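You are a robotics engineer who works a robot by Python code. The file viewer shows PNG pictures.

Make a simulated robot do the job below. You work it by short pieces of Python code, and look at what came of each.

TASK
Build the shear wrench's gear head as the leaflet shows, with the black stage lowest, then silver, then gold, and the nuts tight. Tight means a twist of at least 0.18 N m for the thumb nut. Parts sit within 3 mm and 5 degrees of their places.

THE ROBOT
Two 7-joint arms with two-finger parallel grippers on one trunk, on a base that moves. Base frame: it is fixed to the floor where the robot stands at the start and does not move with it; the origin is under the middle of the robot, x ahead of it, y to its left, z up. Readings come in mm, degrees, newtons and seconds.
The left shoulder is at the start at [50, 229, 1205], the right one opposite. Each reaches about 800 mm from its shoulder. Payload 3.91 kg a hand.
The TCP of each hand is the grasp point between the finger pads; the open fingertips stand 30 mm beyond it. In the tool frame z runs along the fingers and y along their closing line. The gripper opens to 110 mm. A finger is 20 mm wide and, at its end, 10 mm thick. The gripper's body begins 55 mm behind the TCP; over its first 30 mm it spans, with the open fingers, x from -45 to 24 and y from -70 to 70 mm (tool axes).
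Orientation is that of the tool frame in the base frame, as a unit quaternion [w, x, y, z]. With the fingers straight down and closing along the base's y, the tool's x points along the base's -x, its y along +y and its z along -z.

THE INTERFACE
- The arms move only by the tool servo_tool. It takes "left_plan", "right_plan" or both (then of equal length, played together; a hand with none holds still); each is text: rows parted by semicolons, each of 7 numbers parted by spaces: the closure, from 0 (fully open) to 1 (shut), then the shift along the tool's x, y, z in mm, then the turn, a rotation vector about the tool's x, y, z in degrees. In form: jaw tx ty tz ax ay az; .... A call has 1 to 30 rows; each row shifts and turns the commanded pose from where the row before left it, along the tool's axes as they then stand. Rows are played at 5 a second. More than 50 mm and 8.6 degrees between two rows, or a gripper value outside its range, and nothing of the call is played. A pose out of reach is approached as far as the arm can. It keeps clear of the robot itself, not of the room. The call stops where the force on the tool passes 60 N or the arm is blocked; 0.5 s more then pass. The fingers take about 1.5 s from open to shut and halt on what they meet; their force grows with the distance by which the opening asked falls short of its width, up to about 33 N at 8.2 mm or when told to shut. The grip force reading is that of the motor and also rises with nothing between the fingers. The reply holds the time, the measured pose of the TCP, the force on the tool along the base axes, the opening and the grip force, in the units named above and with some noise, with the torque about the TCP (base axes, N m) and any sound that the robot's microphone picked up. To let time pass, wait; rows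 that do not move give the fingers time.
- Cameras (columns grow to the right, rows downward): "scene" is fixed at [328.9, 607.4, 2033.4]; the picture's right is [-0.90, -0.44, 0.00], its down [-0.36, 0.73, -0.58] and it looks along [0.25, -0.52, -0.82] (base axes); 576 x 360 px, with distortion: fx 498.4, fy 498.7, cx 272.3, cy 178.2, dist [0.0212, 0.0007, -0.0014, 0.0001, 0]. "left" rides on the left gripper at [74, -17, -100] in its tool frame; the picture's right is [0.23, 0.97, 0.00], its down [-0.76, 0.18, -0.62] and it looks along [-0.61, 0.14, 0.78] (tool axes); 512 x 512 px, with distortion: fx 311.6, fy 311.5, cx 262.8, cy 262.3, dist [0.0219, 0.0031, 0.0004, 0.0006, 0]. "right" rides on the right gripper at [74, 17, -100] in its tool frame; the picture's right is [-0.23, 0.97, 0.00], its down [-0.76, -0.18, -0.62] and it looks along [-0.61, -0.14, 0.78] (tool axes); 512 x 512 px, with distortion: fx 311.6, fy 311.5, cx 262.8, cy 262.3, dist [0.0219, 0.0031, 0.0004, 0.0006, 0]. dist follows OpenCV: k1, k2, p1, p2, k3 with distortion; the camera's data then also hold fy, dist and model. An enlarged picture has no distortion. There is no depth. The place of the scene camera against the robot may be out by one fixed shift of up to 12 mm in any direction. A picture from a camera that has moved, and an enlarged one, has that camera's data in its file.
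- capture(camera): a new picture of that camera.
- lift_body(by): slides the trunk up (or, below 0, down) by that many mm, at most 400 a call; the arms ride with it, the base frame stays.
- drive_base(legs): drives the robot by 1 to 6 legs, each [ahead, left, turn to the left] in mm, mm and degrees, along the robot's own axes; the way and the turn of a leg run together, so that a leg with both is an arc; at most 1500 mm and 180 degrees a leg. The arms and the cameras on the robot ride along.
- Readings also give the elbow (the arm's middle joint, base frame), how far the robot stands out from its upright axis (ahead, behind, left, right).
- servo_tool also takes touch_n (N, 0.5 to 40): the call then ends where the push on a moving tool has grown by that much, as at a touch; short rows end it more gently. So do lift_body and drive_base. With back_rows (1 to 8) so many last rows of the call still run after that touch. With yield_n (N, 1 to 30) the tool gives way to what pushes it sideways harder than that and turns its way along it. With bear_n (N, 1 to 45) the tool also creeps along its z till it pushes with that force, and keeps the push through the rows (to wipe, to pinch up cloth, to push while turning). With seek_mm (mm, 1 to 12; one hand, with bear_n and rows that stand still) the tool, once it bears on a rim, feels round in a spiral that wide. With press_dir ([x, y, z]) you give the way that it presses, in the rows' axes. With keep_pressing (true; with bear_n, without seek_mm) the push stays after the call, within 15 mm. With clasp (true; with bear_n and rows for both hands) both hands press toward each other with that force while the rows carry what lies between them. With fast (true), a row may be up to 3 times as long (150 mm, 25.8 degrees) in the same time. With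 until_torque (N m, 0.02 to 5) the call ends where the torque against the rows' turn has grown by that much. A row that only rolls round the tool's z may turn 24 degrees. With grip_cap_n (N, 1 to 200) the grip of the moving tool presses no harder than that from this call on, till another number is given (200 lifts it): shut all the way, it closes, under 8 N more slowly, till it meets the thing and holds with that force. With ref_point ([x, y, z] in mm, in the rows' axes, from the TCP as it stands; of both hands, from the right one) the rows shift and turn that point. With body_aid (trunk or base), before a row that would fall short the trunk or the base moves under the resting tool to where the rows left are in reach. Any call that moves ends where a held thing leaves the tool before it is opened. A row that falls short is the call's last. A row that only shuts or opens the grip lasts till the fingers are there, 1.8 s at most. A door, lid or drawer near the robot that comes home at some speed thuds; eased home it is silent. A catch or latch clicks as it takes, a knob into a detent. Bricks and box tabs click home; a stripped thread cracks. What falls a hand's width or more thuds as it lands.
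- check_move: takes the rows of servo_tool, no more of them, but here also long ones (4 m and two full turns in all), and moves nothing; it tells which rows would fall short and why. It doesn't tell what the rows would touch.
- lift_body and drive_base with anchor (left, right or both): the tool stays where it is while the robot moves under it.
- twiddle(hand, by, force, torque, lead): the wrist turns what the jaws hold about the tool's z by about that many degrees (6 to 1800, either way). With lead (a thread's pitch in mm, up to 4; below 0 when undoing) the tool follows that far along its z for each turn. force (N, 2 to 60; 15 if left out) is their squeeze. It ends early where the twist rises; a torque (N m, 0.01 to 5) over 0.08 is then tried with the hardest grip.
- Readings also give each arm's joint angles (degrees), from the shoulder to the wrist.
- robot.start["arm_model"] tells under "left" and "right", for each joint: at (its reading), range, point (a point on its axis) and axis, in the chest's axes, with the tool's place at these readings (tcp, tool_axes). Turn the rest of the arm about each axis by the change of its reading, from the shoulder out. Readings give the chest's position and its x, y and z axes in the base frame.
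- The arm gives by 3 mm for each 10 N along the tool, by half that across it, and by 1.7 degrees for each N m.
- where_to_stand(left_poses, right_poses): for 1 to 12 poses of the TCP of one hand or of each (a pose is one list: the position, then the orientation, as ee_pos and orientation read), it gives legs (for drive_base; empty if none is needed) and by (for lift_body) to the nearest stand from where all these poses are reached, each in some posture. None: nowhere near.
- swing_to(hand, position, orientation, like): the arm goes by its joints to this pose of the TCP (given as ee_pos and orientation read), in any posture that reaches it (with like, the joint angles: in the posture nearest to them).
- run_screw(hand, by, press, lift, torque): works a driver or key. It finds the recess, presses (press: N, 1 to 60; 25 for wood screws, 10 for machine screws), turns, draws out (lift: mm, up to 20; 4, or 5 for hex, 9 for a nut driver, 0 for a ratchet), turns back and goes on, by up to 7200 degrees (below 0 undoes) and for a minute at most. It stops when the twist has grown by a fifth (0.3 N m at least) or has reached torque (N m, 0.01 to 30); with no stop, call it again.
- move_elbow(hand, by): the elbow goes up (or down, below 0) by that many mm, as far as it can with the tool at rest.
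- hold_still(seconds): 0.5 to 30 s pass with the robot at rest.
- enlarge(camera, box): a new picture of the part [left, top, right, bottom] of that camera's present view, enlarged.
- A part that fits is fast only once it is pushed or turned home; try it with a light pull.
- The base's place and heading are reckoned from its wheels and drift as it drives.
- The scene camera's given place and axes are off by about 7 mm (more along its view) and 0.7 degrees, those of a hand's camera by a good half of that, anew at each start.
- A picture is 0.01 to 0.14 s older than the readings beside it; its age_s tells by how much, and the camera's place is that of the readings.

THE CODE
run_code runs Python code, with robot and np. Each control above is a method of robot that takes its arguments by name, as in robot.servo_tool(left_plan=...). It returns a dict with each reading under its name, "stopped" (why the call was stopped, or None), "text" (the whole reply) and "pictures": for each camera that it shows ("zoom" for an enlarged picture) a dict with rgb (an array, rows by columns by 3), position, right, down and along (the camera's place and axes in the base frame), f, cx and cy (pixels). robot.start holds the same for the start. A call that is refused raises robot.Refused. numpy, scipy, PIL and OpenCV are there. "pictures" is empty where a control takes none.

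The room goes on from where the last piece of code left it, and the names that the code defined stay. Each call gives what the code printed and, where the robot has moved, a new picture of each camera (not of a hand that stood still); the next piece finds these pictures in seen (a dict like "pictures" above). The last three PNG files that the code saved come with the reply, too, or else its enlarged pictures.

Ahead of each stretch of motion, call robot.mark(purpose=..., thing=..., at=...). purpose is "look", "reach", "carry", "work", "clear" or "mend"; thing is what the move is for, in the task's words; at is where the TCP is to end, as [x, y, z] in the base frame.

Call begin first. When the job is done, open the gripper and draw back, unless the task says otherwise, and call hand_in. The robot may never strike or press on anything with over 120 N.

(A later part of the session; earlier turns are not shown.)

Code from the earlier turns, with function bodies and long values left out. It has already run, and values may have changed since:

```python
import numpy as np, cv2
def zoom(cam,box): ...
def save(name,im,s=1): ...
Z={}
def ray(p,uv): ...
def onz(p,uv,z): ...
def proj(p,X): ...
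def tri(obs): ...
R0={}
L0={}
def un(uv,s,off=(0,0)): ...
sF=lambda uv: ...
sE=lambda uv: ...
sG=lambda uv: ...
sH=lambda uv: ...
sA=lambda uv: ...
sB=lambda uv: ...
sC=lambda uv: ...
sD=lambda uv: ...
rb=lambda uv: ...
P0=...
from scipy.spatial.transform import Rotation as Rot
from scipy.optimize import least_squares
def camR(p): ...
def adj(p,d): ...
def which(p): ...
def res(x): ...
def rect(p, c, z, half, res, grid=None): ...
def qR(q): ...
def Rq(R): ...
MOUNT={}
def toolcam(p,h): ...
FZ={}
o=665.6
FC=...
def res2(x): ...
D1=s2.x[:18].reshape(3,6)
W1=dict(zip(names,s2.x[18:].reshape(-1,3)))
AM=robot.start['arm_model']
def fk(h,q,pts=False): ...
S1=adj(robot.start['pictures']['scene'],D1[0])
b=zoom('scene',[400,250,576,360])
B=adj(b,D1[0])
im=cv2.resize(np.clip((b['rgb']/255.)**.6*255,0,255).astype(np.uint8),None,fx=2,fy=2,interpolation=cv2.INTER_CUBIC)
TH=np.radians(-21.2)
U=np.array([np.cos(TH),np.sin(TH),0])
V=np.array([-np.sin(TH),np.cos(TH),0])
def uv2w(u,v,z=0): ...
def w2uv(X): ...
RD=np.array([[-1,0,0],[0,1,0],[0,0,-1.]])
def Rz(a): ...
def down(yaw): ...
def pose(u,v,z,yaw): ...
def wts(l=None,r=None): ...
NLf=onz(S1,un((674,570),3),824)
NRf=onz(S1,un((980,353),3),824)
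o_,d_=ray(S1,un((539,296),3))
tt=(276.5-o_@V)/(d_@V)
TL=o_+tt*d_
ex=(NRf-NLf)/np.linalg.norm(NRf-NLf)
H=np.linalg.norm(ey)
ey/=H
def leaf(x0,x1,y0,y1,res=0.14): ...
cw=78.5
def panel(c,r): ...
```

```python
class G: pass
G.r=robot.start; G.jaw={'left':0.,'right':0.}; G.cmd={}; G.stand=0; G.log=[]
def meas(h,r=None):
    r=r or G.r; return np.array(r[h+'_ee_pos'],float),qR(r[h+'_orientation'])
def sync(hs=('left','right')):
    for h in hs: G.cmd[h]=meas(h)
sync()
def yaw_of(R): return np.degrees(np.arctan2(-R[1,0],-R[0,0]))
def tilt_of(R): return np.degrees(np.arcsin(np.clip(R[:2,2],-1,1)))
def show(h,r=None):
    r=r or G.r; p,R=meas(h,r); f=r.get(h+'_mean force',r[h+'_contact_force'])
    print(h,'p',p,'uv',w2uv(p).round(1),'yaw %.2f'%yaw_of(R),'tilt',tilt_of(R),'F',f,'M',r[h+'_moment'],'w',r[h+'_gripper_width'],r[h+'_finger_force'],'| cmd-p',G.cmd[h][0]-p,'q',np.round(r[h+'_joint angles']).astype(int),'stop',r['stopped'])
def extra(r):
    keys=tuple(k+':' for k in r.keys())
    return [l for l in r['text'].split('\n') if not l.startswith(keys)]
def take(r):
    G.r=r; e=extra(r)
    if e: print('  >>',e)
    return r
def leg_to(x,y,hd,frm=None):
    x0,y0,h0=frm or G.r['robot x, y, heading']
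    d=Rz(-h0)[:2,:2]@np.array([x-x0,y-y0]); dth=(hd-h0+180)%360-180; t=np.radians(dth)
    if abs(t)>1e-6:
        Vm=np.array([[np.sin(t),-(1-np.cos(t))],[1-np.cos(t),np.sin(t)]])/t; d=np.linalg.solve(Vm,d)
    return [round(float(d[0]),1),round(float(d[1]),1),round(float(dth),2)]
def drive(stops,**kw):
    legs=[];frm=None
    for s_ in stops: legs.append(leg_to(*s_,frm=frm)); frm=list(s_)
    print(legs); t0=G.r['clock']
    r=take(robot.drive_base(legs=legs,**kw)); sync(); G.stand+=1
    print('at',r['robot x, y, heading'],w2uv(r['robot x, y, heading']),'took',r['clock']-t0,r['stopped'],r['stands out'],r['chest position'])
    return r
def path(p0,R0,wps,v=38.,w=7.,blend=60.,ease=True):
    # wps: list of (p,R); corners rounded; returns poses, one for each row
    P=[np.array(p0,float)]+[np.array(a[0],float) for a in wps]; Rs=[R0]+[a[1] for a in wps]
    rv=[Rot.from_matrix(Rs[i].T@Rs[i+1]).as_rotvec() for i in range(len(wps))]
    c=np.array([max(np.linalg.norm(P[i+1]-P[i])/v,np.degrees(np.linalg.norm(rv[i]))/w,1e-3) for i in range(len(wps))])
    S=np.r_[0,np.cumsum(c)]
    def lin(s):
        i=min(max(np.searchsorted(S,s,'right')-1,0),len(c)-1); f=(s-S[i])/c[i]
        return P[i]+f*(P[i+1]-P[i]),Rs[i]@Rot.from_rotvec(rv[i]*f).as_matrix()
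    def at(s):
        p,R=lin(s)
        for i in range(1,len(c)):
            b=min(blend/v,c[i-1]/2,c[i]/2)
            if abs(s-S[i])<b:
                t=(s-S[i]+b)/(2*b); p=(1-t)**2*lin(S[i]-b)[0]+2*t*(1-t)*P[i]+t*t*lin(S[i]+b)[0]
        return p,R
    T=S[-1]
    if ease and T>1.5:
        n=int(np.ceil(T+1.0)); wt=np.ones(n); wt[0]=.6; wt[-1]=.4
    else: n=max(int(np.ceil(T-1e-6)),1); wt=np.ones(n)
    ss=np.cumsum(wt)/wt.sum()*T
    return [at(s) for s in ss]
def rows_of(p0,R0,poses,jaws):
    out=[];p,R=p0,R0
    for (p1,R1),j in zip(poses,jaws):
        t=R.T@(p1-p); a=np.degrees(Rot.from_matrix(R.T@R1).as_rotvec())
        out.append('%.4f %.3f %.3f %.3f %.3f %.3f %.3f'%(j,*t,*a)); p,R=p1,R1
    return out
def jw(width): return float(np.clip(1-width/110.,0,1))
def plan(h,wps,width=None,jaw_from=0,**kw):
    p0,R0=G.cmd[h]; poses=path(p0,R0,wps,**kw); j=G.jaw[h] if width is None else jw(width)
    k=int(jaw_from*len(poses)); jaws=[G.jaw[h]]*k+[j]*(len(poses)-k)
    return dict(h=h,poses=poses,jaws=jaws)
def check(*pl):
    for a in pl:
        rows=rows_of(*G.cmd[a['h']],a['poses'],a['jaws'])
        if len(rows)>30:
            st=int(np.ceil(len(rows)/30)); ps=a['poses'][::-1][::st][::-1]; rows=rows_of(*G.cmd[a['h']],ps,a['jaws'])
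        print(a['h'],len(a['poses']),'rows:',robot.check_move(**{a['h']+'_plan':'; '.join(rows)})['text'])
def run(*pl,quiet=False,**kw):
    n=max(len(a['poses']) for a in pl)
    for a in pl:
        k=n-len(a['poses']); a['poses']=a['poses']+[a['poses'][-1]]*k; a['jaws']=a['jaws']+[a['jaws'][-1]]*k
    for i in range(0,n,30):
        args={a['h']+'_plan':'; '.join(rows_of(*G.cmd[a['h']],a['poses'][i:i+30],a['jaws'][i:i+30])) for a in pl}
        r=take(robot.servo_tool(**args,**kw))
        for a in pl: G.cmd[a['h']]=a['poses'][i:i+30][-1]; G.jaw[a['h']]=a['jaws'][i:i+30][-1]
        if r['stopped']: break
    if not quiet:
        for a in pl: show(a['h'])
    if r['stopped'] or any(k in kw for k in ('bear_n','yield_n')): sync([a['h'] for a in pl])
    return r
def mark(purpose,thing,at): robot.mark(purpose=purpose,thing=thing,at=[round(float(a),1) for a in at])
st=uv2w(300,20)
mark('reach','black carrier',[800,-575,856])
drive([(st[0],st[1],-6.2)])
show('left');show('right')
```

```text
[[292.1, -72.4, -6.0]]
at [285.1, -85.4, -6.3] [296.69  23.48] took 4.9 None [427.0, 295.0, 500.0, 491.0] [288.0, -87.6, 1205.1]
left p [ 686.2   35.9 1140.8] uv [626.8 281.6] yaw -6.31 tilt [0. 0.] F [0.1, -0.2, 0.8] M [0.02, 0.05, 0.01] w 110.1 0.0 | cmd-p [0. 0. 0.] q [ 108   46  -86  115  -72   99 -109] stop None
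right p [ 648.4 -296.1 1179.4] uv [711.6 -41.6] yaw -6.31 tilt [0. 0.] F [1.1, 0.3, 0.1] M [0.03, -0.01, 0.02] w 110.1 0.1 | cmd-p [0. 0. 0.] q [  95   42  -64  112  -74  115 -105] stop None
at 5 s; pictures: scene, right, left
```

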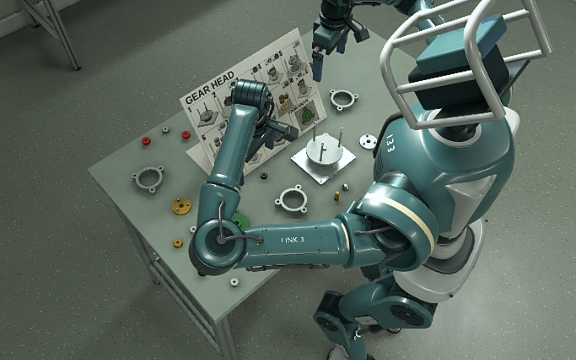

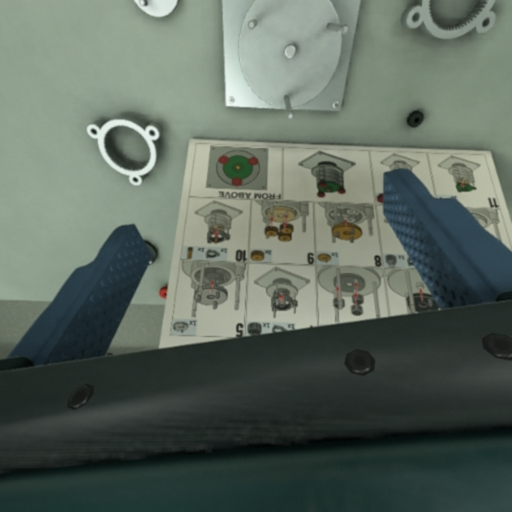

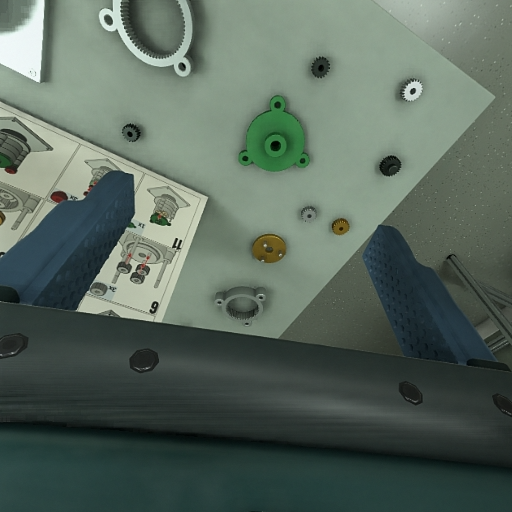

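```python
def snap(h,box):
    z=zoom(h,box); z['h']=h; z['stand']=G.stand; z['clock']=G.r['clock']
    if h!='scene': z['tool']=meas(h); z['w']=G.r[h+'_gripper_width']
    return z
R1={k:snap('right',b) for k,b in {'base':[215,0,365,150],'ring':[80,105,170,195],'far':[120,225,210,315],'blk':[370,75,460,165]}.items()}
L1={k:snap('left',b) for k,b in {'cov':[230,90,320,180],'g':[295,40,440,185],'gold':[245,185,355,295],'ringL':[195,260,285,350],'ringA':[95,0,245,150]}.items()}
save('a.png',R1['base']['rgb'],2)
save('b.png',np.hstack([R1[k]['rgb'] for k in ('ring','far','blk')]))
save('c.png',np.vstack([np.hstack([L1[k]['rgb'] for k in ('cov','g','gold')]),np.hstack([L1['ringL']['rgb'],L1['ringA']['rgb'],0*L1['g']['rgb']])]))
for h,z in (('right',R1['base']),('left',L1['cov'])):
    t,Rt=z['tool']; print(Rt.T@(z['position']-t))
```

```text
[ 73.87  17.49 -99.7 ]
[ 76.38 -17.1  -99.9 ]
at 5 s; pictures: a.png, b.png, c.png
```

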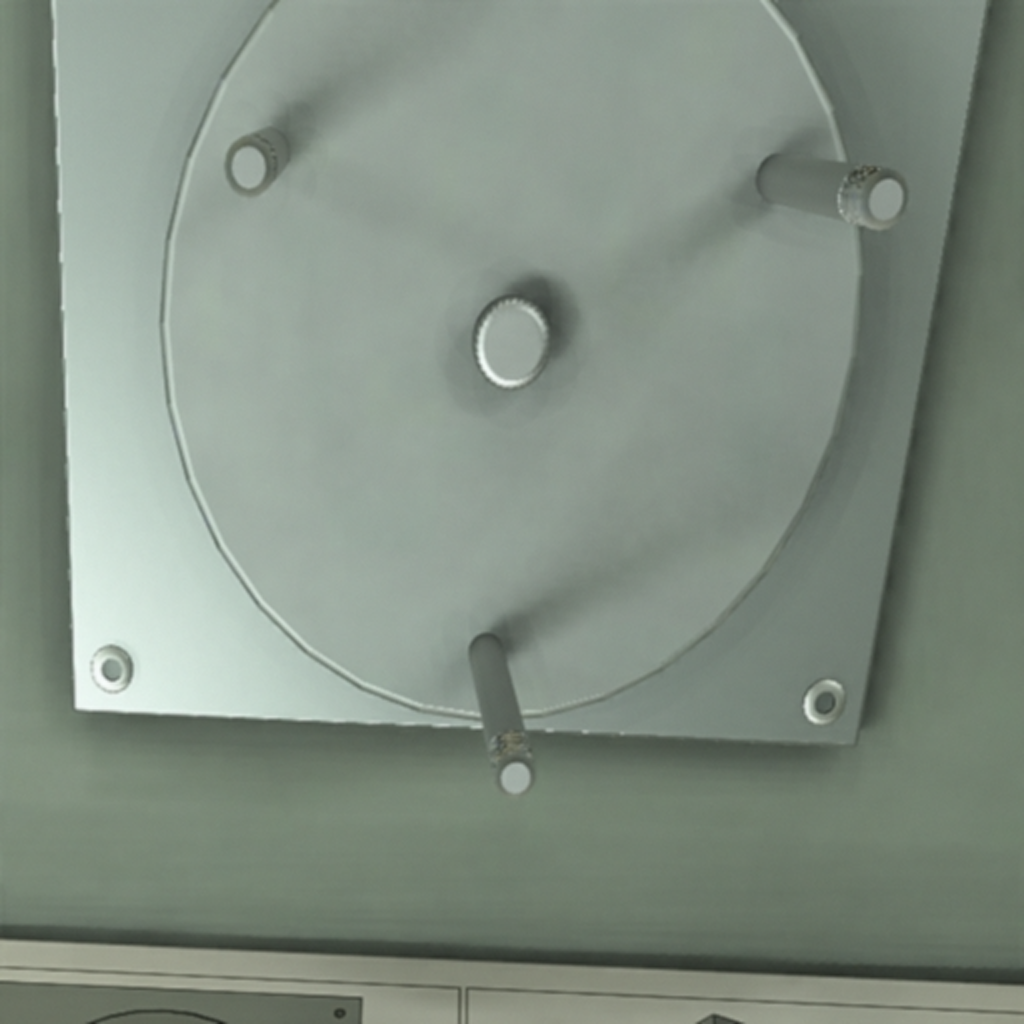

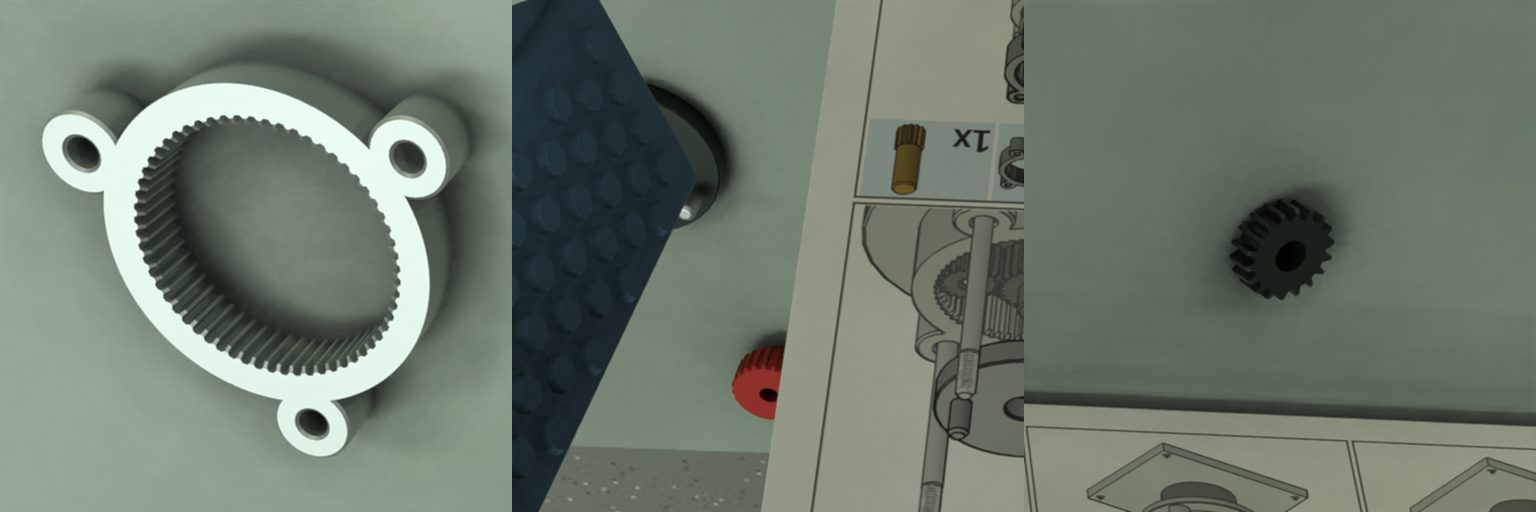

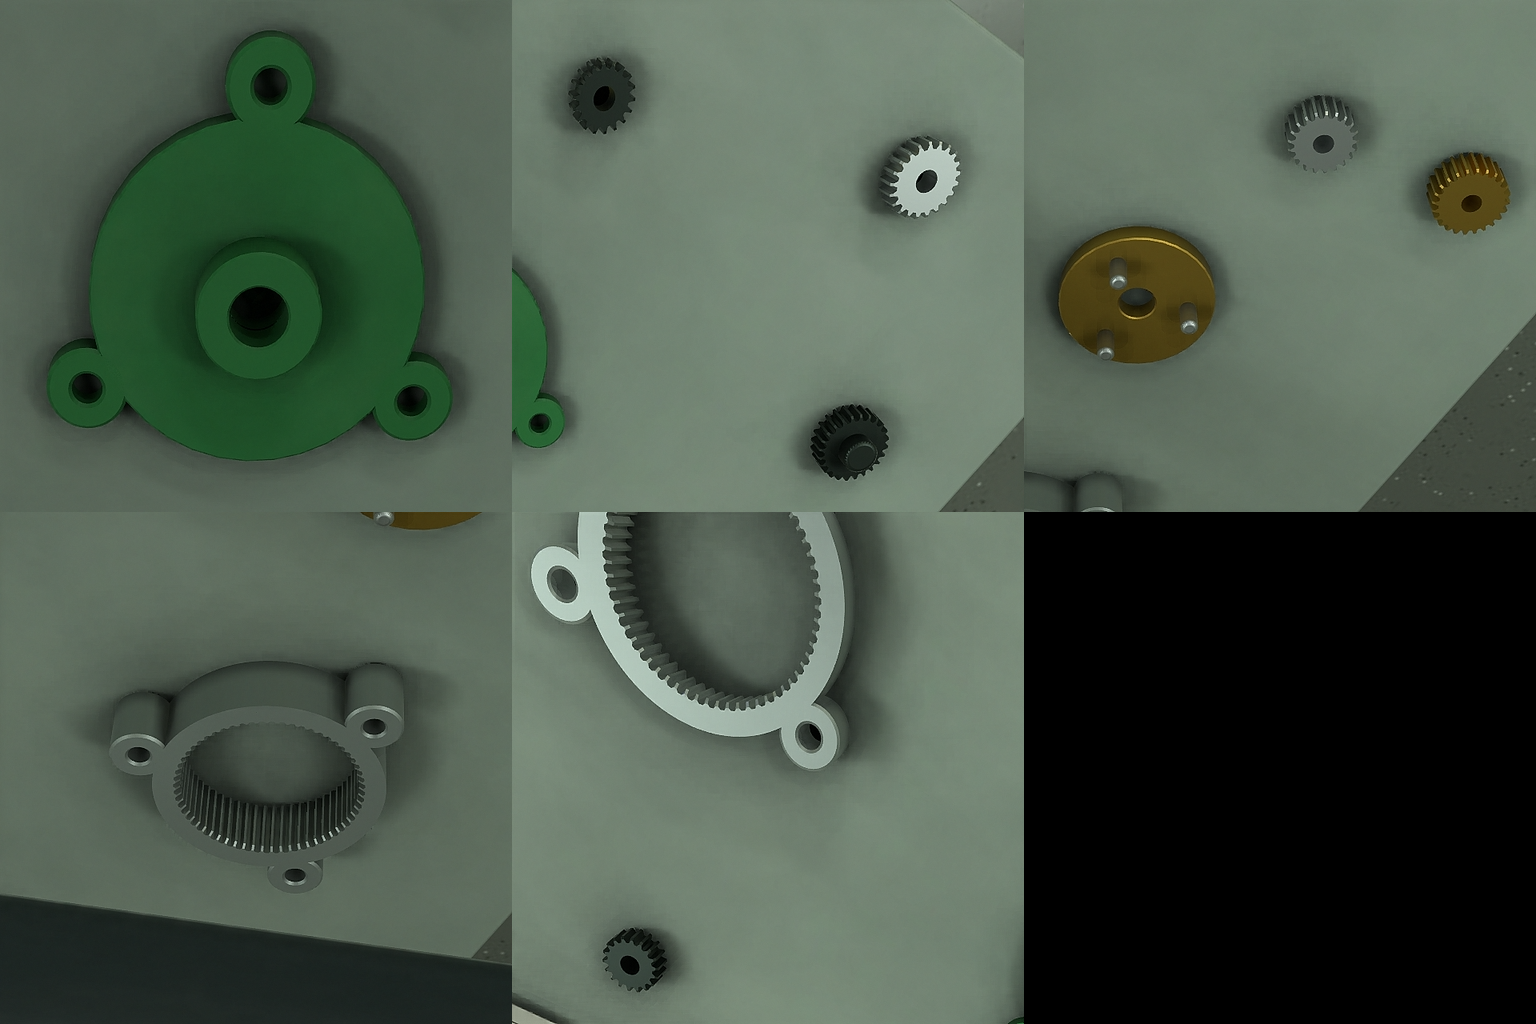

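```python
from scipy.sparse import lil_matrix
for d_,h in ((R0,'right'),(L0,'left'),(Z,'scene')):
    for z in d_.values(): z['h']=h; z['stand']=0; z['clock']=0.
OBS=[]
def ob(name,p,uv,sig=0.8): OBS.append((name,p,np.array(uv,float),sig))
for k,o_ in P0.items():
    for p,uv in o_: ob(k,p,uv)
ob('tip F',*sF((1097,60)))
for n,uv in {'tip R':(248,166),'tip L':(886,200),'tip F':(515,777),'peg':(511,344),'bolt fR':(111,669),'bolt fL':(825,702)}.items(): ob(n,R1['base'],un(uv,2))
for n,uv,s_ in (('ringR1',(81,152),(544,859)),('ringR2',(408,158),(402,966)),('ringR3',(313,423),(338,816))):
    ob(n,R1['ring'],uv); ob(n,*sG(s_))
ob('ringR2',R0['blk'],(817-512,610-512))
ob('blkp1',R1['blk'],(1290-1024,257)); ob('blkp1',*sE((80,132))); ob('blkp1',L1['ringA'],(629-512,965-512))
for n,uv in {'cov1':(270,86),'cov2':(87,387),'cov3':(412,400),'covc':(258,316)}.items(): ob(n,L1['cov'],uv)
for n,uv in {'blkp':(604,98),'silp':(926,181),'blksun':(860,457)}.items(): ob(n,L1['g'],(uv[0]-512,uv[1]))
for n,uv,s_ in (('silp2',(1323,144),sC((301,708))),('goldp',(1471,204),sC((159,827))),('goldcar',(1137,303),sB((1414,409)))):
    ob(n,L1['gold'],(uv[0]-1024,uv[1])); ob(n,*s_)
for n,uv,s_ in (('ringL1',(138,755),(1227,74)),('ringL2',(374,727),(1152,264)),('ringL3',(295,876),(996,136))):
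    ob(n,L1['ringL'],(uv[0],uv[1]-512)); ob(n,*sB(s_))
ob('ringA2',L1['ringA'],(562-512,584-512)); ob('ringA3',L1['ringA'],(810-512,737-512))
ob('nut1',*sA((232,267))); ob('nut2',*sA((590,211))); ob('silp3',*sA((408,170))); ob('nut3',R1['far'],(769-512,395))
ob('blkcar',R0['blk'],(719-512,941-512))
ob('plate nR0',*rb((163,118)),2); ob('plate nL0',*rb((930,217)),2)
# height classes (above the table)
CL={'bolt':['bolt nR','bolt nL','bolt fR','bolt fL'],'tip':['tip R','tip L','tip F'],
 'ring':[a+b for a in('ringA','ringR','ringL') for b in '123'],'cov':['cov1','cov2','cov3'],
 'planet':['blkp','blkp1','silp','silp2','silp3','goldp'],'car':['silcar','goldcar','blkcar'],'sun':['silsun','blksun'],'nut':['nut1','nut2','nut3'],'tab':['plate nR0','plate nL0']}
PRI={'ring':(19,2),'planet':(12,1),'car':(7,1),'nut':(18,2),'tab':(0,.01),'cov':(7,2)}
W=dict(W1); CAM={'scene':D1[0].copy(),'right':np.zeros(6),'left':np.zeros(6)}; VIEW={}; STAND={}
def world(p,cam=None,view=None,stand=None):
    # picture with corrected pose, in the start's frame
    h=p['h']; d=(CAM[h] if cam is None else cam)
    if h=='scene': return adj(p,d)
    d=d+(VIEW.get((h,p['clock']),np.zeros(6)) if view is None else view)
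    q=adj(p,d); s_=STAND.get(p['stand'],np.zeros(3)) if stand is None else stand
    R=Rz(s_[2]); c=np.array([615,-251,0.]); q['position']=R@(q['position']-c)+c+[s_[0],s_[1],0]
    for k in ('right','down','along'): q[k]=R@q[k]
    return q
def BA(verbose=True):
    pts=sorted({o_[0] for o_ in OBS}); views=sorted({(o_[1]['h'],o_[1]['clock']) for o_ in OBS if o_[1]['h']!='scene'}); stands=sorted({o_[1]['stand'] for o_ in OBS if o_[1]['h']!='scene'}-{0})
    cls={n:c for c,l in CL.items() for n in l}; cn=list(CL)
    for n in pts:
        if n not in W:
            o_=[a for a in OBS if a[0]==n][0]; W[n]=onz(world(o_[1]),o_[2],840)
    x0=[];ix={}
    def add(k,v): ix[k]=slice(len(x0),len(x0)+len(v)); x0.extend(v)
    for h in CAM: add(('c',h),CAM[h])
    for v in views: add(('v',v),VIEW.get(v,np.zeros(6)))
    for s_ in stands: add(('s',s_),STAND.get(s_,np.zeros(3)))
    for n in pts: add(('p',n),W[n][:2] if n in cls else W[n])
    for c in cn: add(('z',c),[np.mean([W[n][2] for n in CL[c] if n in W])])
    def PX(x,n): return np.r_[x[ix['p',n]],x[ix['z',cls[n]]]] if n in cls else x[ix['p',n]]
    groups={}
    for o_ in OBS: groups.setdefault(id(o_[1]),[]).append(o_)
    def f(x):
        r=[]
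        for g in groups.values():
            p=g[0][1];h=p['h']
            q=world(p,x[ix['c',h]]) if h=='scene' else world(p,x[ix['c',h]],x[ix['v',(h,p['clock'])]],x[ix['s',p['stand']]] if p['stand'] else np.zeros(3))
            r.append(((proj(q,np.array([PX(x,o_[0]) for o_ in g]))-np.array([o_[2] for o_ in g]))/np.array([[o_[3]] for o_ in g])).ravel())
        r.append(x[ix['c','scene']]/[8,8,12,.6,.6,.6])
        for h in ('left','right'): r.append(x[ix['c',h]]/[3,3,4,.35,.35,.35])
        for v in views: r.append(x[ix['v',v]]/[1.2,1.2,1.2,.1,.1,.1])
        for s_ in stands: r.append(x[ix['s',s_]]/([4,4,.4] if s_==1 else [30,30,2]))
        for c,(m,sg) in PRI.items(): r.append((x[ix['z',c]]-x[ix['z','tab']]-m)/sg)
        return np.concatenate(r)
    s=least_squares(f,np.array(x0),loss='soft_l1',f_scale=2.); x=s.x
    cov=np.linalg.pinv(s.jac.T@s.jac); sd=np.sqrt(np.diag(cov))
    for h in CAM: CAM[h]=x[ix['c',h]]
    for v in views: VIEW[v]=x[ix['v',v]]
    for s_ in stands: STAND[s_]=x[ix['s',s_]]
    for n in pts: W[n]=PX(x,n)
    if verbose:
        print('cost',s.cost,'n',len(s.fun))
        for h in CAM: print(h,CAM[h],sd[ix['c',h]])
        for v in views: print(v,VIEW[v])
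        print(STAND); print({c:(round(float(x[ix['z',c]][0]),2),round(float(sd[ix['z',c]][0]),2)) for c in cn})
        rr=s.fun[:2*len(OBS)].reshape(-1,2); ol=[o_ for g in groups.values() for o_ in g]
        print([(o_[0],o_[1]['h'],o_[1]['clock'],e.round(1)) for o_,e in zip(ol,rr) if np.abs(e).max()>2])
BA()
for n in sorted(W): print(n,W[n],w2uv(W[n]))
```

```text
cost 15.368359266541187 n 221
scene [-4.42 -0.75 -3.24 -0.59 -0.81 -0.24] [4.47 3.52 7.82 0.12 0.17 0.22]
right [-0.22 -0.28  1.57  0.19 -0.29 -0.49] [2.5  2.29 2.96 0.16 0.2  0.21]
left [ 0.04 -0.23 -1.79 -0.11  0.07  0.48] [2.44 2.27 2.94 0.13 0.2  0.22]
('left', 0.0) [-0.04 -0.59 -0.05  0.01 -0.02  0.01]
('left', 4.9) [ 0.04  0.55 -0.1  -0.02  0.03  0.02]
('right', 0.0) [ 0.23 -0.14  1.15 -0.01  0.01  0.02]
('right', 4.9) [-0.27  0.1  -0.97  0.02 -0.03 -0.06]
{1: array([-2.32, -0.04,  0.19])}
{'bolt': (836.79, 4.61), 'tip': (960.85, 3.82), 'ring': (846.07, 4.56), 'cov': (833.66, 4.65), 'planet': (838.0, 4.59), 'car': (833.97, 4.65), 'sun': (845.8, 4.54), 'nut': (844.56, 5.06), 'tab': (826.56, 4.65)}
[]
blkcar [ 818.66 -590.28  833.97] [ 976.71 -254.28]
blkp [646.57  99.   838.  ] [567.01 326.12]
blkp1 [ 742.9  -120.73  838.  ] [736.29 156.09]
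blksun [746.46 218.9  845.8 ] [616.79 474.02]
bolt fL [ 689.88 -216.28  836.79] [721.41  47.84]
bolt fR [ 641.04 -341.23  836.79] [721.05 -86.32]
bolt nL [ 583.76 -174.91  836.79] [607.51  48.03]
bolt nR [ 534.73 -299.36  836.79] [606.8  -85.73]
cov1 [689.37  57.18 833.66] [622.03 302.61]
cov2 [757.77  24.25 833.66] [697.72 296.64]
cov3 [752.14 100.17 833.66] [665.01 365.39]
covc [733.11  60.51 845.52] [661.61 321.52]
goldcar [903.88  75.51 833.97] [815.4  397.26]
goldp [848.19 179.23 838.  ] [725.98 473.83]
goldsun [ 521.86 -143.26  862.21] [538.35  55.16]
nut1 [1125.12  -70.75  844.56] [1074.56  340.91]
nut2 [1028.32 -146.53  844.56] [1011.71  235.25]
nut3 [ 912.64 -592.05  844.56] [1064.97 -221.95]
peg [ 612.21 -258.1   883.5 ] [664.11 -19.24]
plate nL0 [ 579.72 -164.66  826.56] [600.03  56.12]
plate nR0 [ 526.12 -304.05  826.56] [600.47 -93.22]
ringA1 [586.57 -60.19 846.07] [568.64 156.  ]
ringA2 [ 631.86 -121.5   846.07] [633.03 115.22]
ringA3 [662.27 -51.15 846.07] [635.95 191.81]
ringL1 [1023.38   -0.64  846.07] [954.35 369.48]
ringL2 [1002.43   72.8   846.07] [908.26 430.38]
ringL3 [1076.71   54.15  846.07] [984.25 439.85]
ringR1 [ 616.19 -526.65  846.07] [ 764.94 -268.18]
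ringR2 [ 642.16 -454.94  846.07] [ 763.22 -191.93]
ringR3 [ 691.44 -513.01  846.07] [ 830.17 -228.25]
silcar [ 513.46 -377.37  833.97] [ 615.17 -166.15]
silp [656.96 208.99 838.  ] [536.92 432.42]
silp2 [831.5  125.85 838.  ] [729.72 418.02]
silp3 [1099.4  -138.06  838.  ] [1074.92  268.85]
silsun [ 513.09 -187.56  845.8 ] [546.2   10.68]
tip F [ 653.   -273.99  960.85] [707.89 -19.31]
tip L [ 605.68 -214.45  960.85] [642.24  19.09]
tip R [ 577.77 -285.42  960.85] [641.88 -57.17]
at 5 s; pictures: none, as the robot has not moved
```

```python
S1=world(Z['A']); S1=adj(robot.start['pictures']['scene'],CAM['scene']); ZT=826.6
NLf=onz(S1,un((674,570),3),ZT);NRf=onz(S1,un((980,353),3),ZT)
print(w2uv(NLf),w2uv(NRf),[w2uv(onz(S1,un(a,3),ZT)) for a in ((647,962),(262,510),(1024,35),(1435,300),(556,455))])
LEAF=dict(u0=777.,v0=-143.,v1=271.,u1=924.,z1=1090.)
def chest():
    x,y,hd=G.r['robot x, y, heading']; return np.array(G.r['chest position']),Rz(hd)
def ik(h,p,R,q0=None,ch=None,it=60):
    c,Rc=ch or chest(); pt=Rc.T@(p-c); Rt=Rc.T@R
    q=np.array(G.r[h+'_joint angles'] if q0 is None else q0,float); lim=np.array(AM[h]['range'])
    for i in range(it):
        T,RT,P,A=fk(h,q,True); e=np.r_[pt-T,200*Rot.from_matrix(Rt@RT.T).as_rotvec()]
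        if np.linalg.norm(e)<.3: break
        J=np.vstack([np.cross(A,T-P).T,200*A.T]); n=np.linalg.norm(e); e=e*min(1,80/n)
        w=np.ones(7)
        for k in range(2):
            Jw=J*w; dq=np.degrees(w*(Jw.T@np.linalg.solve(Jw@Jw.T+100*np.eye(6),e)))
            w=np.where(((q+dq)<lim[:,0])|((q+dq)>lim[:,1]),0.01,w)
        q=np.clip(q+dq,lim[:,0],lim[:,1])
    return q,np.linalg.norm(np.r_[pt-T,200*Rot.from_matrix(Rt@RT.T).as_rotvec()])
def hidden_by_leaf(c,P):
    cu=np.r_[w2uv(c),c[2]]; Pu=np.c_[P@U,P@V,P[:,2]]; L=LEAF; k=(L['u1']-L['u0'])/(L['z1']-ZT)
    f=lambda X:X[...,0]-L['u0']-k*(X[...,2]-ZT)
    t=f(cu)/(f(cu)-f(Pu)+1e-9); X=cu+t[:,None]*(Pu-cu)
    return (t>0)&(t<1)&(X[:,1]>L['v0'])&(X[:,1]<L['v1'])&(X[:,2]<L['z1'])
def simcam(h,p,R):
    q=dict(robot.start['pictures'][h]); Rc,_=MOUNT[h]; tc=np.array([74,17 if h=='right' else -17,-100.])
    q['position']=p+R@tc; q['right'],q['down'],q['along']=(R@Rc).T; return q
def visible(h,p,R,P,width):
    q=simcam(h,p,R); uv=proj(q,P); d=(P-q['position'])@R; tc=np.array([74,17 if h=='right' else -17,-100.])
    ok=(uv>5).all(1)&(uv<507).all(1)&((P-q['position'])@q['along']>0)&(d[:,2]>0)&(-d[:,0]/d[:,2]<1.12)
    for z in np.arange(-40,31,5.):
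        X=tc+d*((z+100)/d[:,2:3]); ok&=~((np.abs(X[:,0])<11)&(np.abs(X[:,1])>width/2)&(np.abs(X[:,1])<width/2+16))
    return ok&~hidden_by_leaf(q['position'],P)
PH=np.array([uv2w(u,v,ZT+10) for u in (990,1020,1050,1080) for v in np.arange(-170,200,30)])
out=[]
for u in (880,920,950,977):
 for v in (-255,-300):
  for z in (980,1040,1100):
   for yaw in (-20,-5,10):
    for roll in (0,15,30):
     for pitch in (0,15):
      R=down(yaw)@Rot.from_euler('xy',[-roll,-pitch],degrees=True).as_matrix(); p=uv2w(u,v,z)
      out.append((visible('right',p,R,PH,74).mean(),u,v,z,yaw,roll,pitch))
out.sort(reverse=True); k=0
for o_ in out[:120]:
    f,u,v,z,yaw,roll,pitch=o_; R=down(yaw)@Rot.from_euler('xy',[-roll,-pitch],degrees=True).as_matrix()
    q,e=ik('right',uv2w(u,v,z),R)
    if e<1: print(np.round(o_,2),q.round(),R[:,2]); k+=1
    if k>20: break
```

```text
[779.54 270.84] [ 775.21 -145.84] [array([494.25, 528.82]), array([1111.1 ,  529.45]), array([1111.99, -566.7 ]), array([ 494.1 , -564.58]), array([970.14, 271.88])]
[   1.  950. -255. 1040.  -20.   30.   15.] [  69.   64.  -59.   68.  -77.   77. -171.] [ 0.38  0.39 -0.84]
[   0.96  950.   -255.   1100.    -20.     30.      0.  ] [  83.   53.  -59.   49.  -80.  101. -167.] [ 0.17  0.47 -0.87]
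[   0.96  950.   -255.   1040.    -20.     30.      0.  ] [  76.   54.  -61.   51.  -78.   94. -170.] [ 0.17  0.47 -0.87]
[   0.94  920.   -255.   1040.    -20.     30.     15.  ] [  67.   70.  -60.   78.  -75.   74. -168.] [ 0.38  0.39 -0.84]
[   0.94  920.   -255.    980.    -20.     30.     15.  ] [  61.   70.  -63.   76.  -73.   66. -172.] [ 0.38  0.39 -0.84]
[   0.94  920.   -300.   1100.    -20.     30.     15.  ] [  74.   71.  -57.   71.  -74.   85. -171.] [ 0.38  0.39 -0.84]
[   0.92  950.   -255.   1100.    -20.     30.     15.  ] [  76.   63.  -57.   67.  -79.   85. -168.] [ 0.38  0.39 -0.84]
[   0.92  920.   -300.   1100.    -20.     30.      0.  ] [  80.   62.  -58.   56.  -77.  102. -169.] [ 0.17  0.47 -0.87]
[   0.9  977.  -255.  1100.   -20.    30.    15. ] [  77.   56.  -53.   56.  -83.   88. -172.] [ 0.38  0.39 -0.84]
[   0.9  920.  -300.  1040.   -20.    30.     0. ] [  71.   62.  -56.   57.  -77.   96. -172.] [ 0.17  0.47 -0.87]
[   0.88  920.   -255.   1040.    -20.     30.      0.  ] [  72.   62.  -60.   63.  -75.   91. -165.] [ 0.17  0.47 -0.87]
[   0.88  880.   -300.   1040.    -20.     30.     15.  ] [  53.   80.  -48.   84.  -71.   74. -171.] [ 0.38  0.39 -0.84]
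[   0.81  977.   -255.   1100.    -20.     15.      0.  ] [  90.   44.  -65.   39.  -94.  103. -170.] [ 0.09  0.24 -0.97]
[   0.81  920.   -255.    980.    -20.     30.      0.  ] [  66.   61.  -63.   62.  -74.   84. -169.] [ 0.17  0.47 -0.87]
[   0.81  880.   -300.   1100.    -20.     30.     15.  ] [  71.   80.  -58.   83.  -70.   81. -168.] [ 0.38  0.39 -0.84]
[   0.79  920.   -255.   1100.    -20.     30.     15.  ] [  74.   69.  -57.   77.  -76.   83. -164.] [ 0.38  0.39 -0.84]
[   0.79  880.   -255.    980.    -20.     30.     15.  ] [  59.   77.  -65.   88.  -71.   62. -169.] [ 0.38  0.39 -0.84]
[   0.75  950.   -255.   1100.    -20.     15.     15.  ] [  81.   62.  -61.   73.  -92.   89. -159.] [ 0.32  0.16 -0.93]
[   0.75  950.   -255.   1100.    -20.     15.      0.  ] [  86.   52.  -64.   54.  -91.  103. -163.] [ 0.09  0.24 -0.97]
[   0.75  920.   -255.   1100.     -5.     15.     15.  ] [  74.   64.  -52.   77.  -90.   94. -172.] [ 0.27  0.24 -0.93]
[   0.75  920.   -255.   1100.    -20.     30.      0.  ] [  79.   60.  -58.   62.  -76.   99. -162.] [ 0.17  0.47 -0.87]
at 5 s; pictures: none, as the robot has not moved
```

```python
def boxpts(x,y,z,st=8.):
    g=[np.linspace(a,b,max(2,int((b-a)/st)+1)) for a,b in (x,y,z)]
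    P=np.stack(np.meshgrid(*g,indexing='ij'),-1).reshape(-1,3)
    m=np.zeros(len(P),bool)
    for i,(a,b) in enumerate((x,y,z)): m|=np.isclose(P[:,i],a)|np.isclose(P[:,i],b)
    return P[m]
def handpts(h,w):
    s=1 if h=='right' else -1
    return np.vstack([boxpts((-11,11),(w/2,w/2+18),(-55,30)),boxpts((-11,11),(-w/2-18,-w/2),(-55,30)),boxpts((-45,24),(-70,70),(-85,-55)),boxpts((-55,45),(-50,50),(-240,-85),15),boxpts((50,115),(17*s-25,17*s+25),(-140,-85))])
def dleaf(P):
    L=LEAF; a=np.c_[P@U-L['u0'],P[:,2]-ZT]; e=np.array([L['u1']-L['u0'],L['z1']-ZT]); t=np.clip(a@e/(e@e),0,1)
    d2=((a-t[:,None]*e)**2).sum(1); v=P@V; dv=np.maximum(0,np.maximum(L['v0']-3-v,v-L['v1'])); return np.sqrt(d2+dv**2)
def Tw(P,stand=None):
    # odometry frame of this stand -> start frame
    s_=STAND.get(G.stand if stand is None else stand,np.zeros(3)); c=np.array([615,-251,0.]); return (np.asarray(P)-c)@Rz(s_[2]).T+c+[s_[0],s_[1],0]
def To(P,stand=None):
    s_=STAND.get(G.stand if stand is None else stand,np.zeros(3)); c=np.array([615,-251,0.]); return (np.asarray(P)-c-[s_[0],s_[1],0])@Rz(s_[2])+c
def clear(pl,arm=True):
    h=pl['h']; q=None; c,Rc=chest(); out=[]
    for (p,R),j in zip(pl['poses'],pl['jaws']):
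        P=Tw(handpts(h,110*(1-min(j,G.jaw[h])))@R.T+p); d=dleaf(P).min()
        F=P[:,:2]-W['peg'][:2]; rr=np.linalg.norm(F,axis=1); df=np.sqrt(np.maximum(rr-58,0)**2+np.maximum(P[:,2]-W['tip F'][2],0)**2).min()
        da=e=0
        if arm:
            q,e=ik(h,p,R,q); J=fk(h,q,True)[2]@Rc.T+c; t=np.linspace(0,1,12)[:,None]
            A=Tw(np.vstack([J[1]+t*(J[3]-J[1]),J[3]+t*(J[5]-J[3])])); da=dleaf(A).min()-55
        out.append((d,da,df,e))
    out=np.array(out); print(h,'clear: hand-leaflet %.0f arm-leaflet %.0f hand-base %.0f ik err %.1f'%(*out[:,:3].min(0),out[:,3].max()),'q',None if q is None else q.round())
def tl(yaw,roll=0,pitch=0): return down(yaw)@Rot.from_euler('xy',[-roll,-pitch],degrees=True).as_matrix()
Rl=tl(-27,30,15); pl_=uv2w(955,-258,1040)
print(visible('right',pl_,Rl,PH,76).mean())
pl=plan('right',[(uv2w(830,-230,1130),tl(-18,15,8)),(pl_,Rl)],width=76)
clear(pl); check(pl)
```

```text
0.8269230769230769
right clear: hand-leaflet 25 arm-leaflet 176 hand-base 176 ik err 0.0 q [  69.   65.  -60.   70.  -79.   73. -163.]
right 12 rows: every row is in reach
at 5 s; pictures: scene
```

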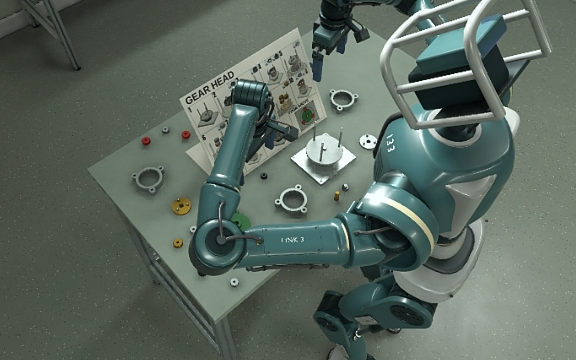

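```python
Rl=tl(-22,30,15); pl_=uv2w(960,-272,1050)
print(visible('right',pl_,Rl,PH,76).mean())
pl=plan('right',[(uv2w(820,-245,1140),tl(-16,15,8)),(pl_,Rl)],width=76)
clear(pl)
mark('reach','black carrier',[818,-590,858])
run(pl)
```

```text
0.9230769230769231
right clear: hand-leaflet 39 arm-leaflet 196 hand-base 180 ik err 0.0 q [  72.   63.  -59.   64.  -77.   79. -172.]
right p [ 795.9 -601.2 1048.9] uv [ 959.4 -272.7] yaw -21.76 tilt [23.04 22.41] F [0.1, 0.6, 0.5] M [-0.02, -0.02, -0.01] w 76.0 0.2 | cmd-p [0.77 0.45 1.1 ] q [  76   64  -66   63  -74   77 -173] stop None
at 8 s; pictures: scene, right
```

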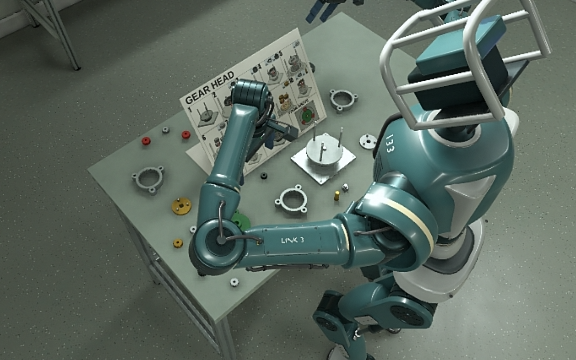

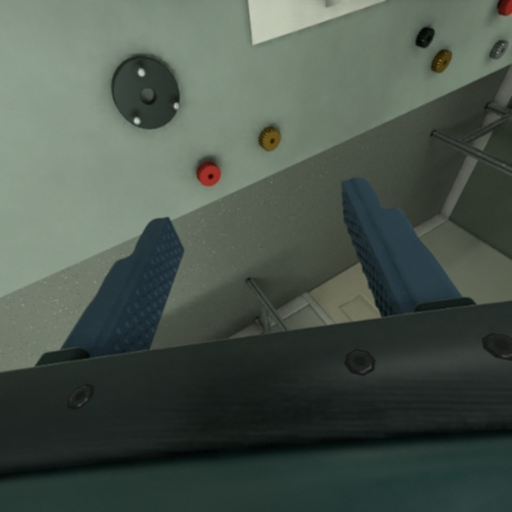

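```python
R2={k:snap('right',b) for k,b in {'car':[100,45,190,135],'ng':[190,105,290,205],'far':[405,0,511,106],'f-':[120,205,210,295],'f+':[325,165,415,255]}.items()}
R2['all']=snap('right',[0,0,512,512])
def gam(im,g=.6): return np.clip((im/255.)**g*255,0,255).astype(np.uint8)
save('a.png',np.hstack([gam(R2[k]['rgb'],.8) for k in ('car','ng','far')]))
save('b.png',np.hstack([gam(R2[k]['rgb']) for k in ('f-','f+')]),1.3)
```

```text
at 8 s; pictures: a.png, b.png
```

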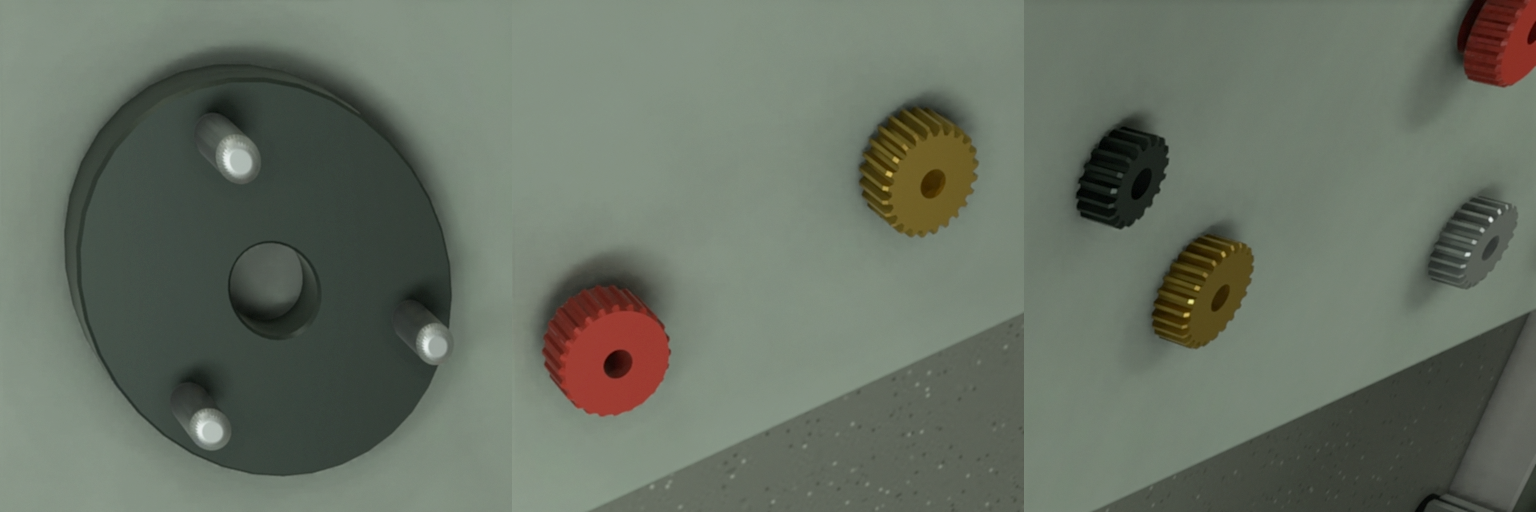

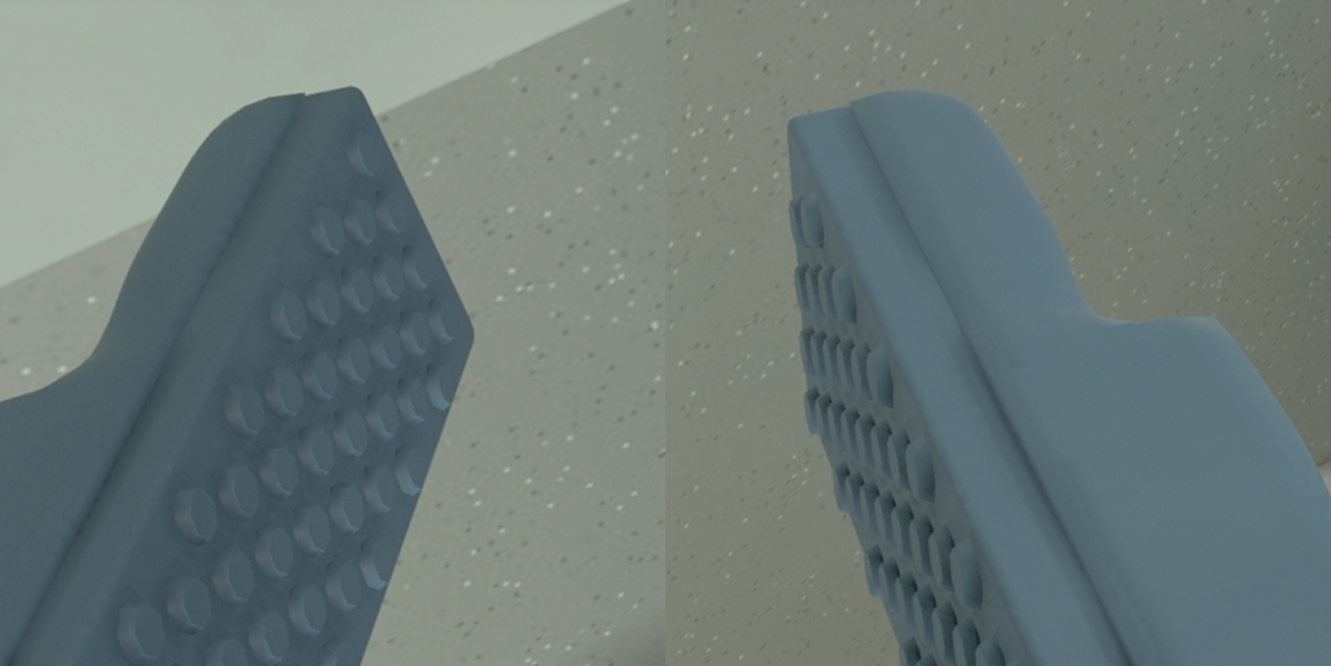

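```python
ob('blkcar',R2['car'],(275,290)); ob('nut3',R2['ng'],(618-512,364)); ob('goldp2',R2['ng'],(932-512,183))
ob('blkp3',R2['far'],(1141-1024,184)); ob('goldp3',R2['far'],(1220-1024,298)); ob('silp3',R2['far'],(1490-1024,248))
for n,a,b_ in (('bpin1',(238,160),(704,930)),('bpin2',(209,431),(670,972)),('bpin3',(433,346),None)):
    ob(n,R2['car'],a)
    if b_: ob(n,R0['blk'],(b_[0]-512,b_[1]-512))
ob('bpin1',*sG((152,611))); ob('bpin2',*sG((128,549)),1.5)
CL['planet']+=['goldp2','goldp3','blkp3']; CL['pin']=['bpin1','bpin2','bpin3']
FO=[] # finger observations: hand, picture, uv, kind, side, opening
def fo(h,p,uv,kind,sg,w): FO.append((h,p,np.array(uv,float),kind,sg,w))
for h in FC:
    for p,uv,X in FC[h]: fo(h,p,uv,'c+' if X[0]>0 else 'c-',np.sign(X[1]),110.)
fo('right',FZ['r-'],un((346,773),1.3,(0,o)),'n',-1,110.); fo('right',FZ['r+'],un((869,776),1.3,(o,o)),'n',1,110.)
fo('left',FZ['l-'],un((404,125),1.3),'n',-1,110.); fo('left',FZ['l+'],un((934,113),1.3,(o,0)),'n',1,110.)
fo('right',R2['f-'],un((305,93),1.3),'n',-1,76.); fo('right',R2['f+'],un((849,102),1.3,(o,0)),'n',1,76.)
fo('right',R2['f-'],un((358,84),1.3),'c+',-1,76.); fo('right',R2['f-'],un((476,335),1.3),'c-',-1,76.); fo('right',R2['f+'],un((788,119),1.3,(o,0)),'c+',1,76.)
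# nominal mounts
for h,sg in (('left',-1),('right',1)):
    al=np.array([-74,-17*sg,95.]); al/=np.linalg.norm(al); ri=np.array([-17*sg,74,0.]); ri/=np.linalg.norm(ri)
    Rn=np.stack([ri,np.cross(al,ri),al],1); print(h,np.degrees(Rot.from_matrix(Rn.T@MOUNT[h][0]).as_rotvec()))
    MOUNT[h]=(Rn,np.array([74,17.*sg,-100]))
FG=np.array([10.,.5,10.,3.,30.])
def fpt(g,kind,sg,w):
    return np.array({'c+':[g[0],sg*(w/2+g[1]),30],'c-':[-g[0],sg*(w/2+g[1]),30],'n':[g[2],sg*(w/2+g[3]),g[4]]}[kind],float)
def fres(cam,g): return np.concatenate([(proj(adj(toolcam(p,h),cam[h]),fpt(g,k,sg,w))[0]-uv)/(.7 if k=='n' else 1.5) for h,p,uv,k,sg,w in FO])
def ff(x): return np.r_[fres({'left':x[:6],'right':x[6:12]},x[12:]),x[:6]/[4,4,5,.4,.4,.4],x[6:12]/[4,4,5,.4,.4,.4],(x[12:]-[10,.5,10,3,30])/[1,2,1,3,1]]
s=least_squares(ff,np.r_[np.zeros(12),FG]); print(s.cost,s.x,np.sqrt(np.diag(np.linalg.inv(s.jac.T@s.jac)))); print(s.fun.round(1))
for h,d in (('left',s.x[:6]),('right',s.x[6:12])): print(h,adj(toolcam(FZ['r-'],h),d)['position'])
```

```text
left [ 0.08  0.14 -0.13]
right [-0.07 -0.03  0.17]
9.911150632137598 [ 2.11 -1.45  3.8   0.11 -0.06  0.22  3.21 -1.9   6.53 -0.06 -0.12 -0.25  9.69  0.85  9.96  4.24 29.85] [0.94 0.82 0.45 0.32 0.32 0.08 0.5  0.75 0.47 0.3  0.18 0.06 0.05 0.16 0.16 0.14 0.28]
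[-0.4 -1.8 -0.1  0.4 -0.8  1.6  0.4 -1.  -0.4  0.9  0.3  0.9 -0.6 -0.2 -0.1  0.9 -0.2 -0.3 -0.1  0.2  0.3  0.6  0.2 -0.2  0.1 -0.   0.3 -0.2  0.3
  0.5  0.2 -1.5  0.1 -0.8  0.5 -0.4  0.8  0.3 -0.2  0.5  0.8 -0.5  1.3 -0.2 -0.3 -0.6 -0.3  0.2 -0.   0.4 -0.1]
left [ 73.26 -14.66 -96.13]
right [ 70.75  19.54 -93.71]
at 8 s; pictures: none, as the robot has not moved
```

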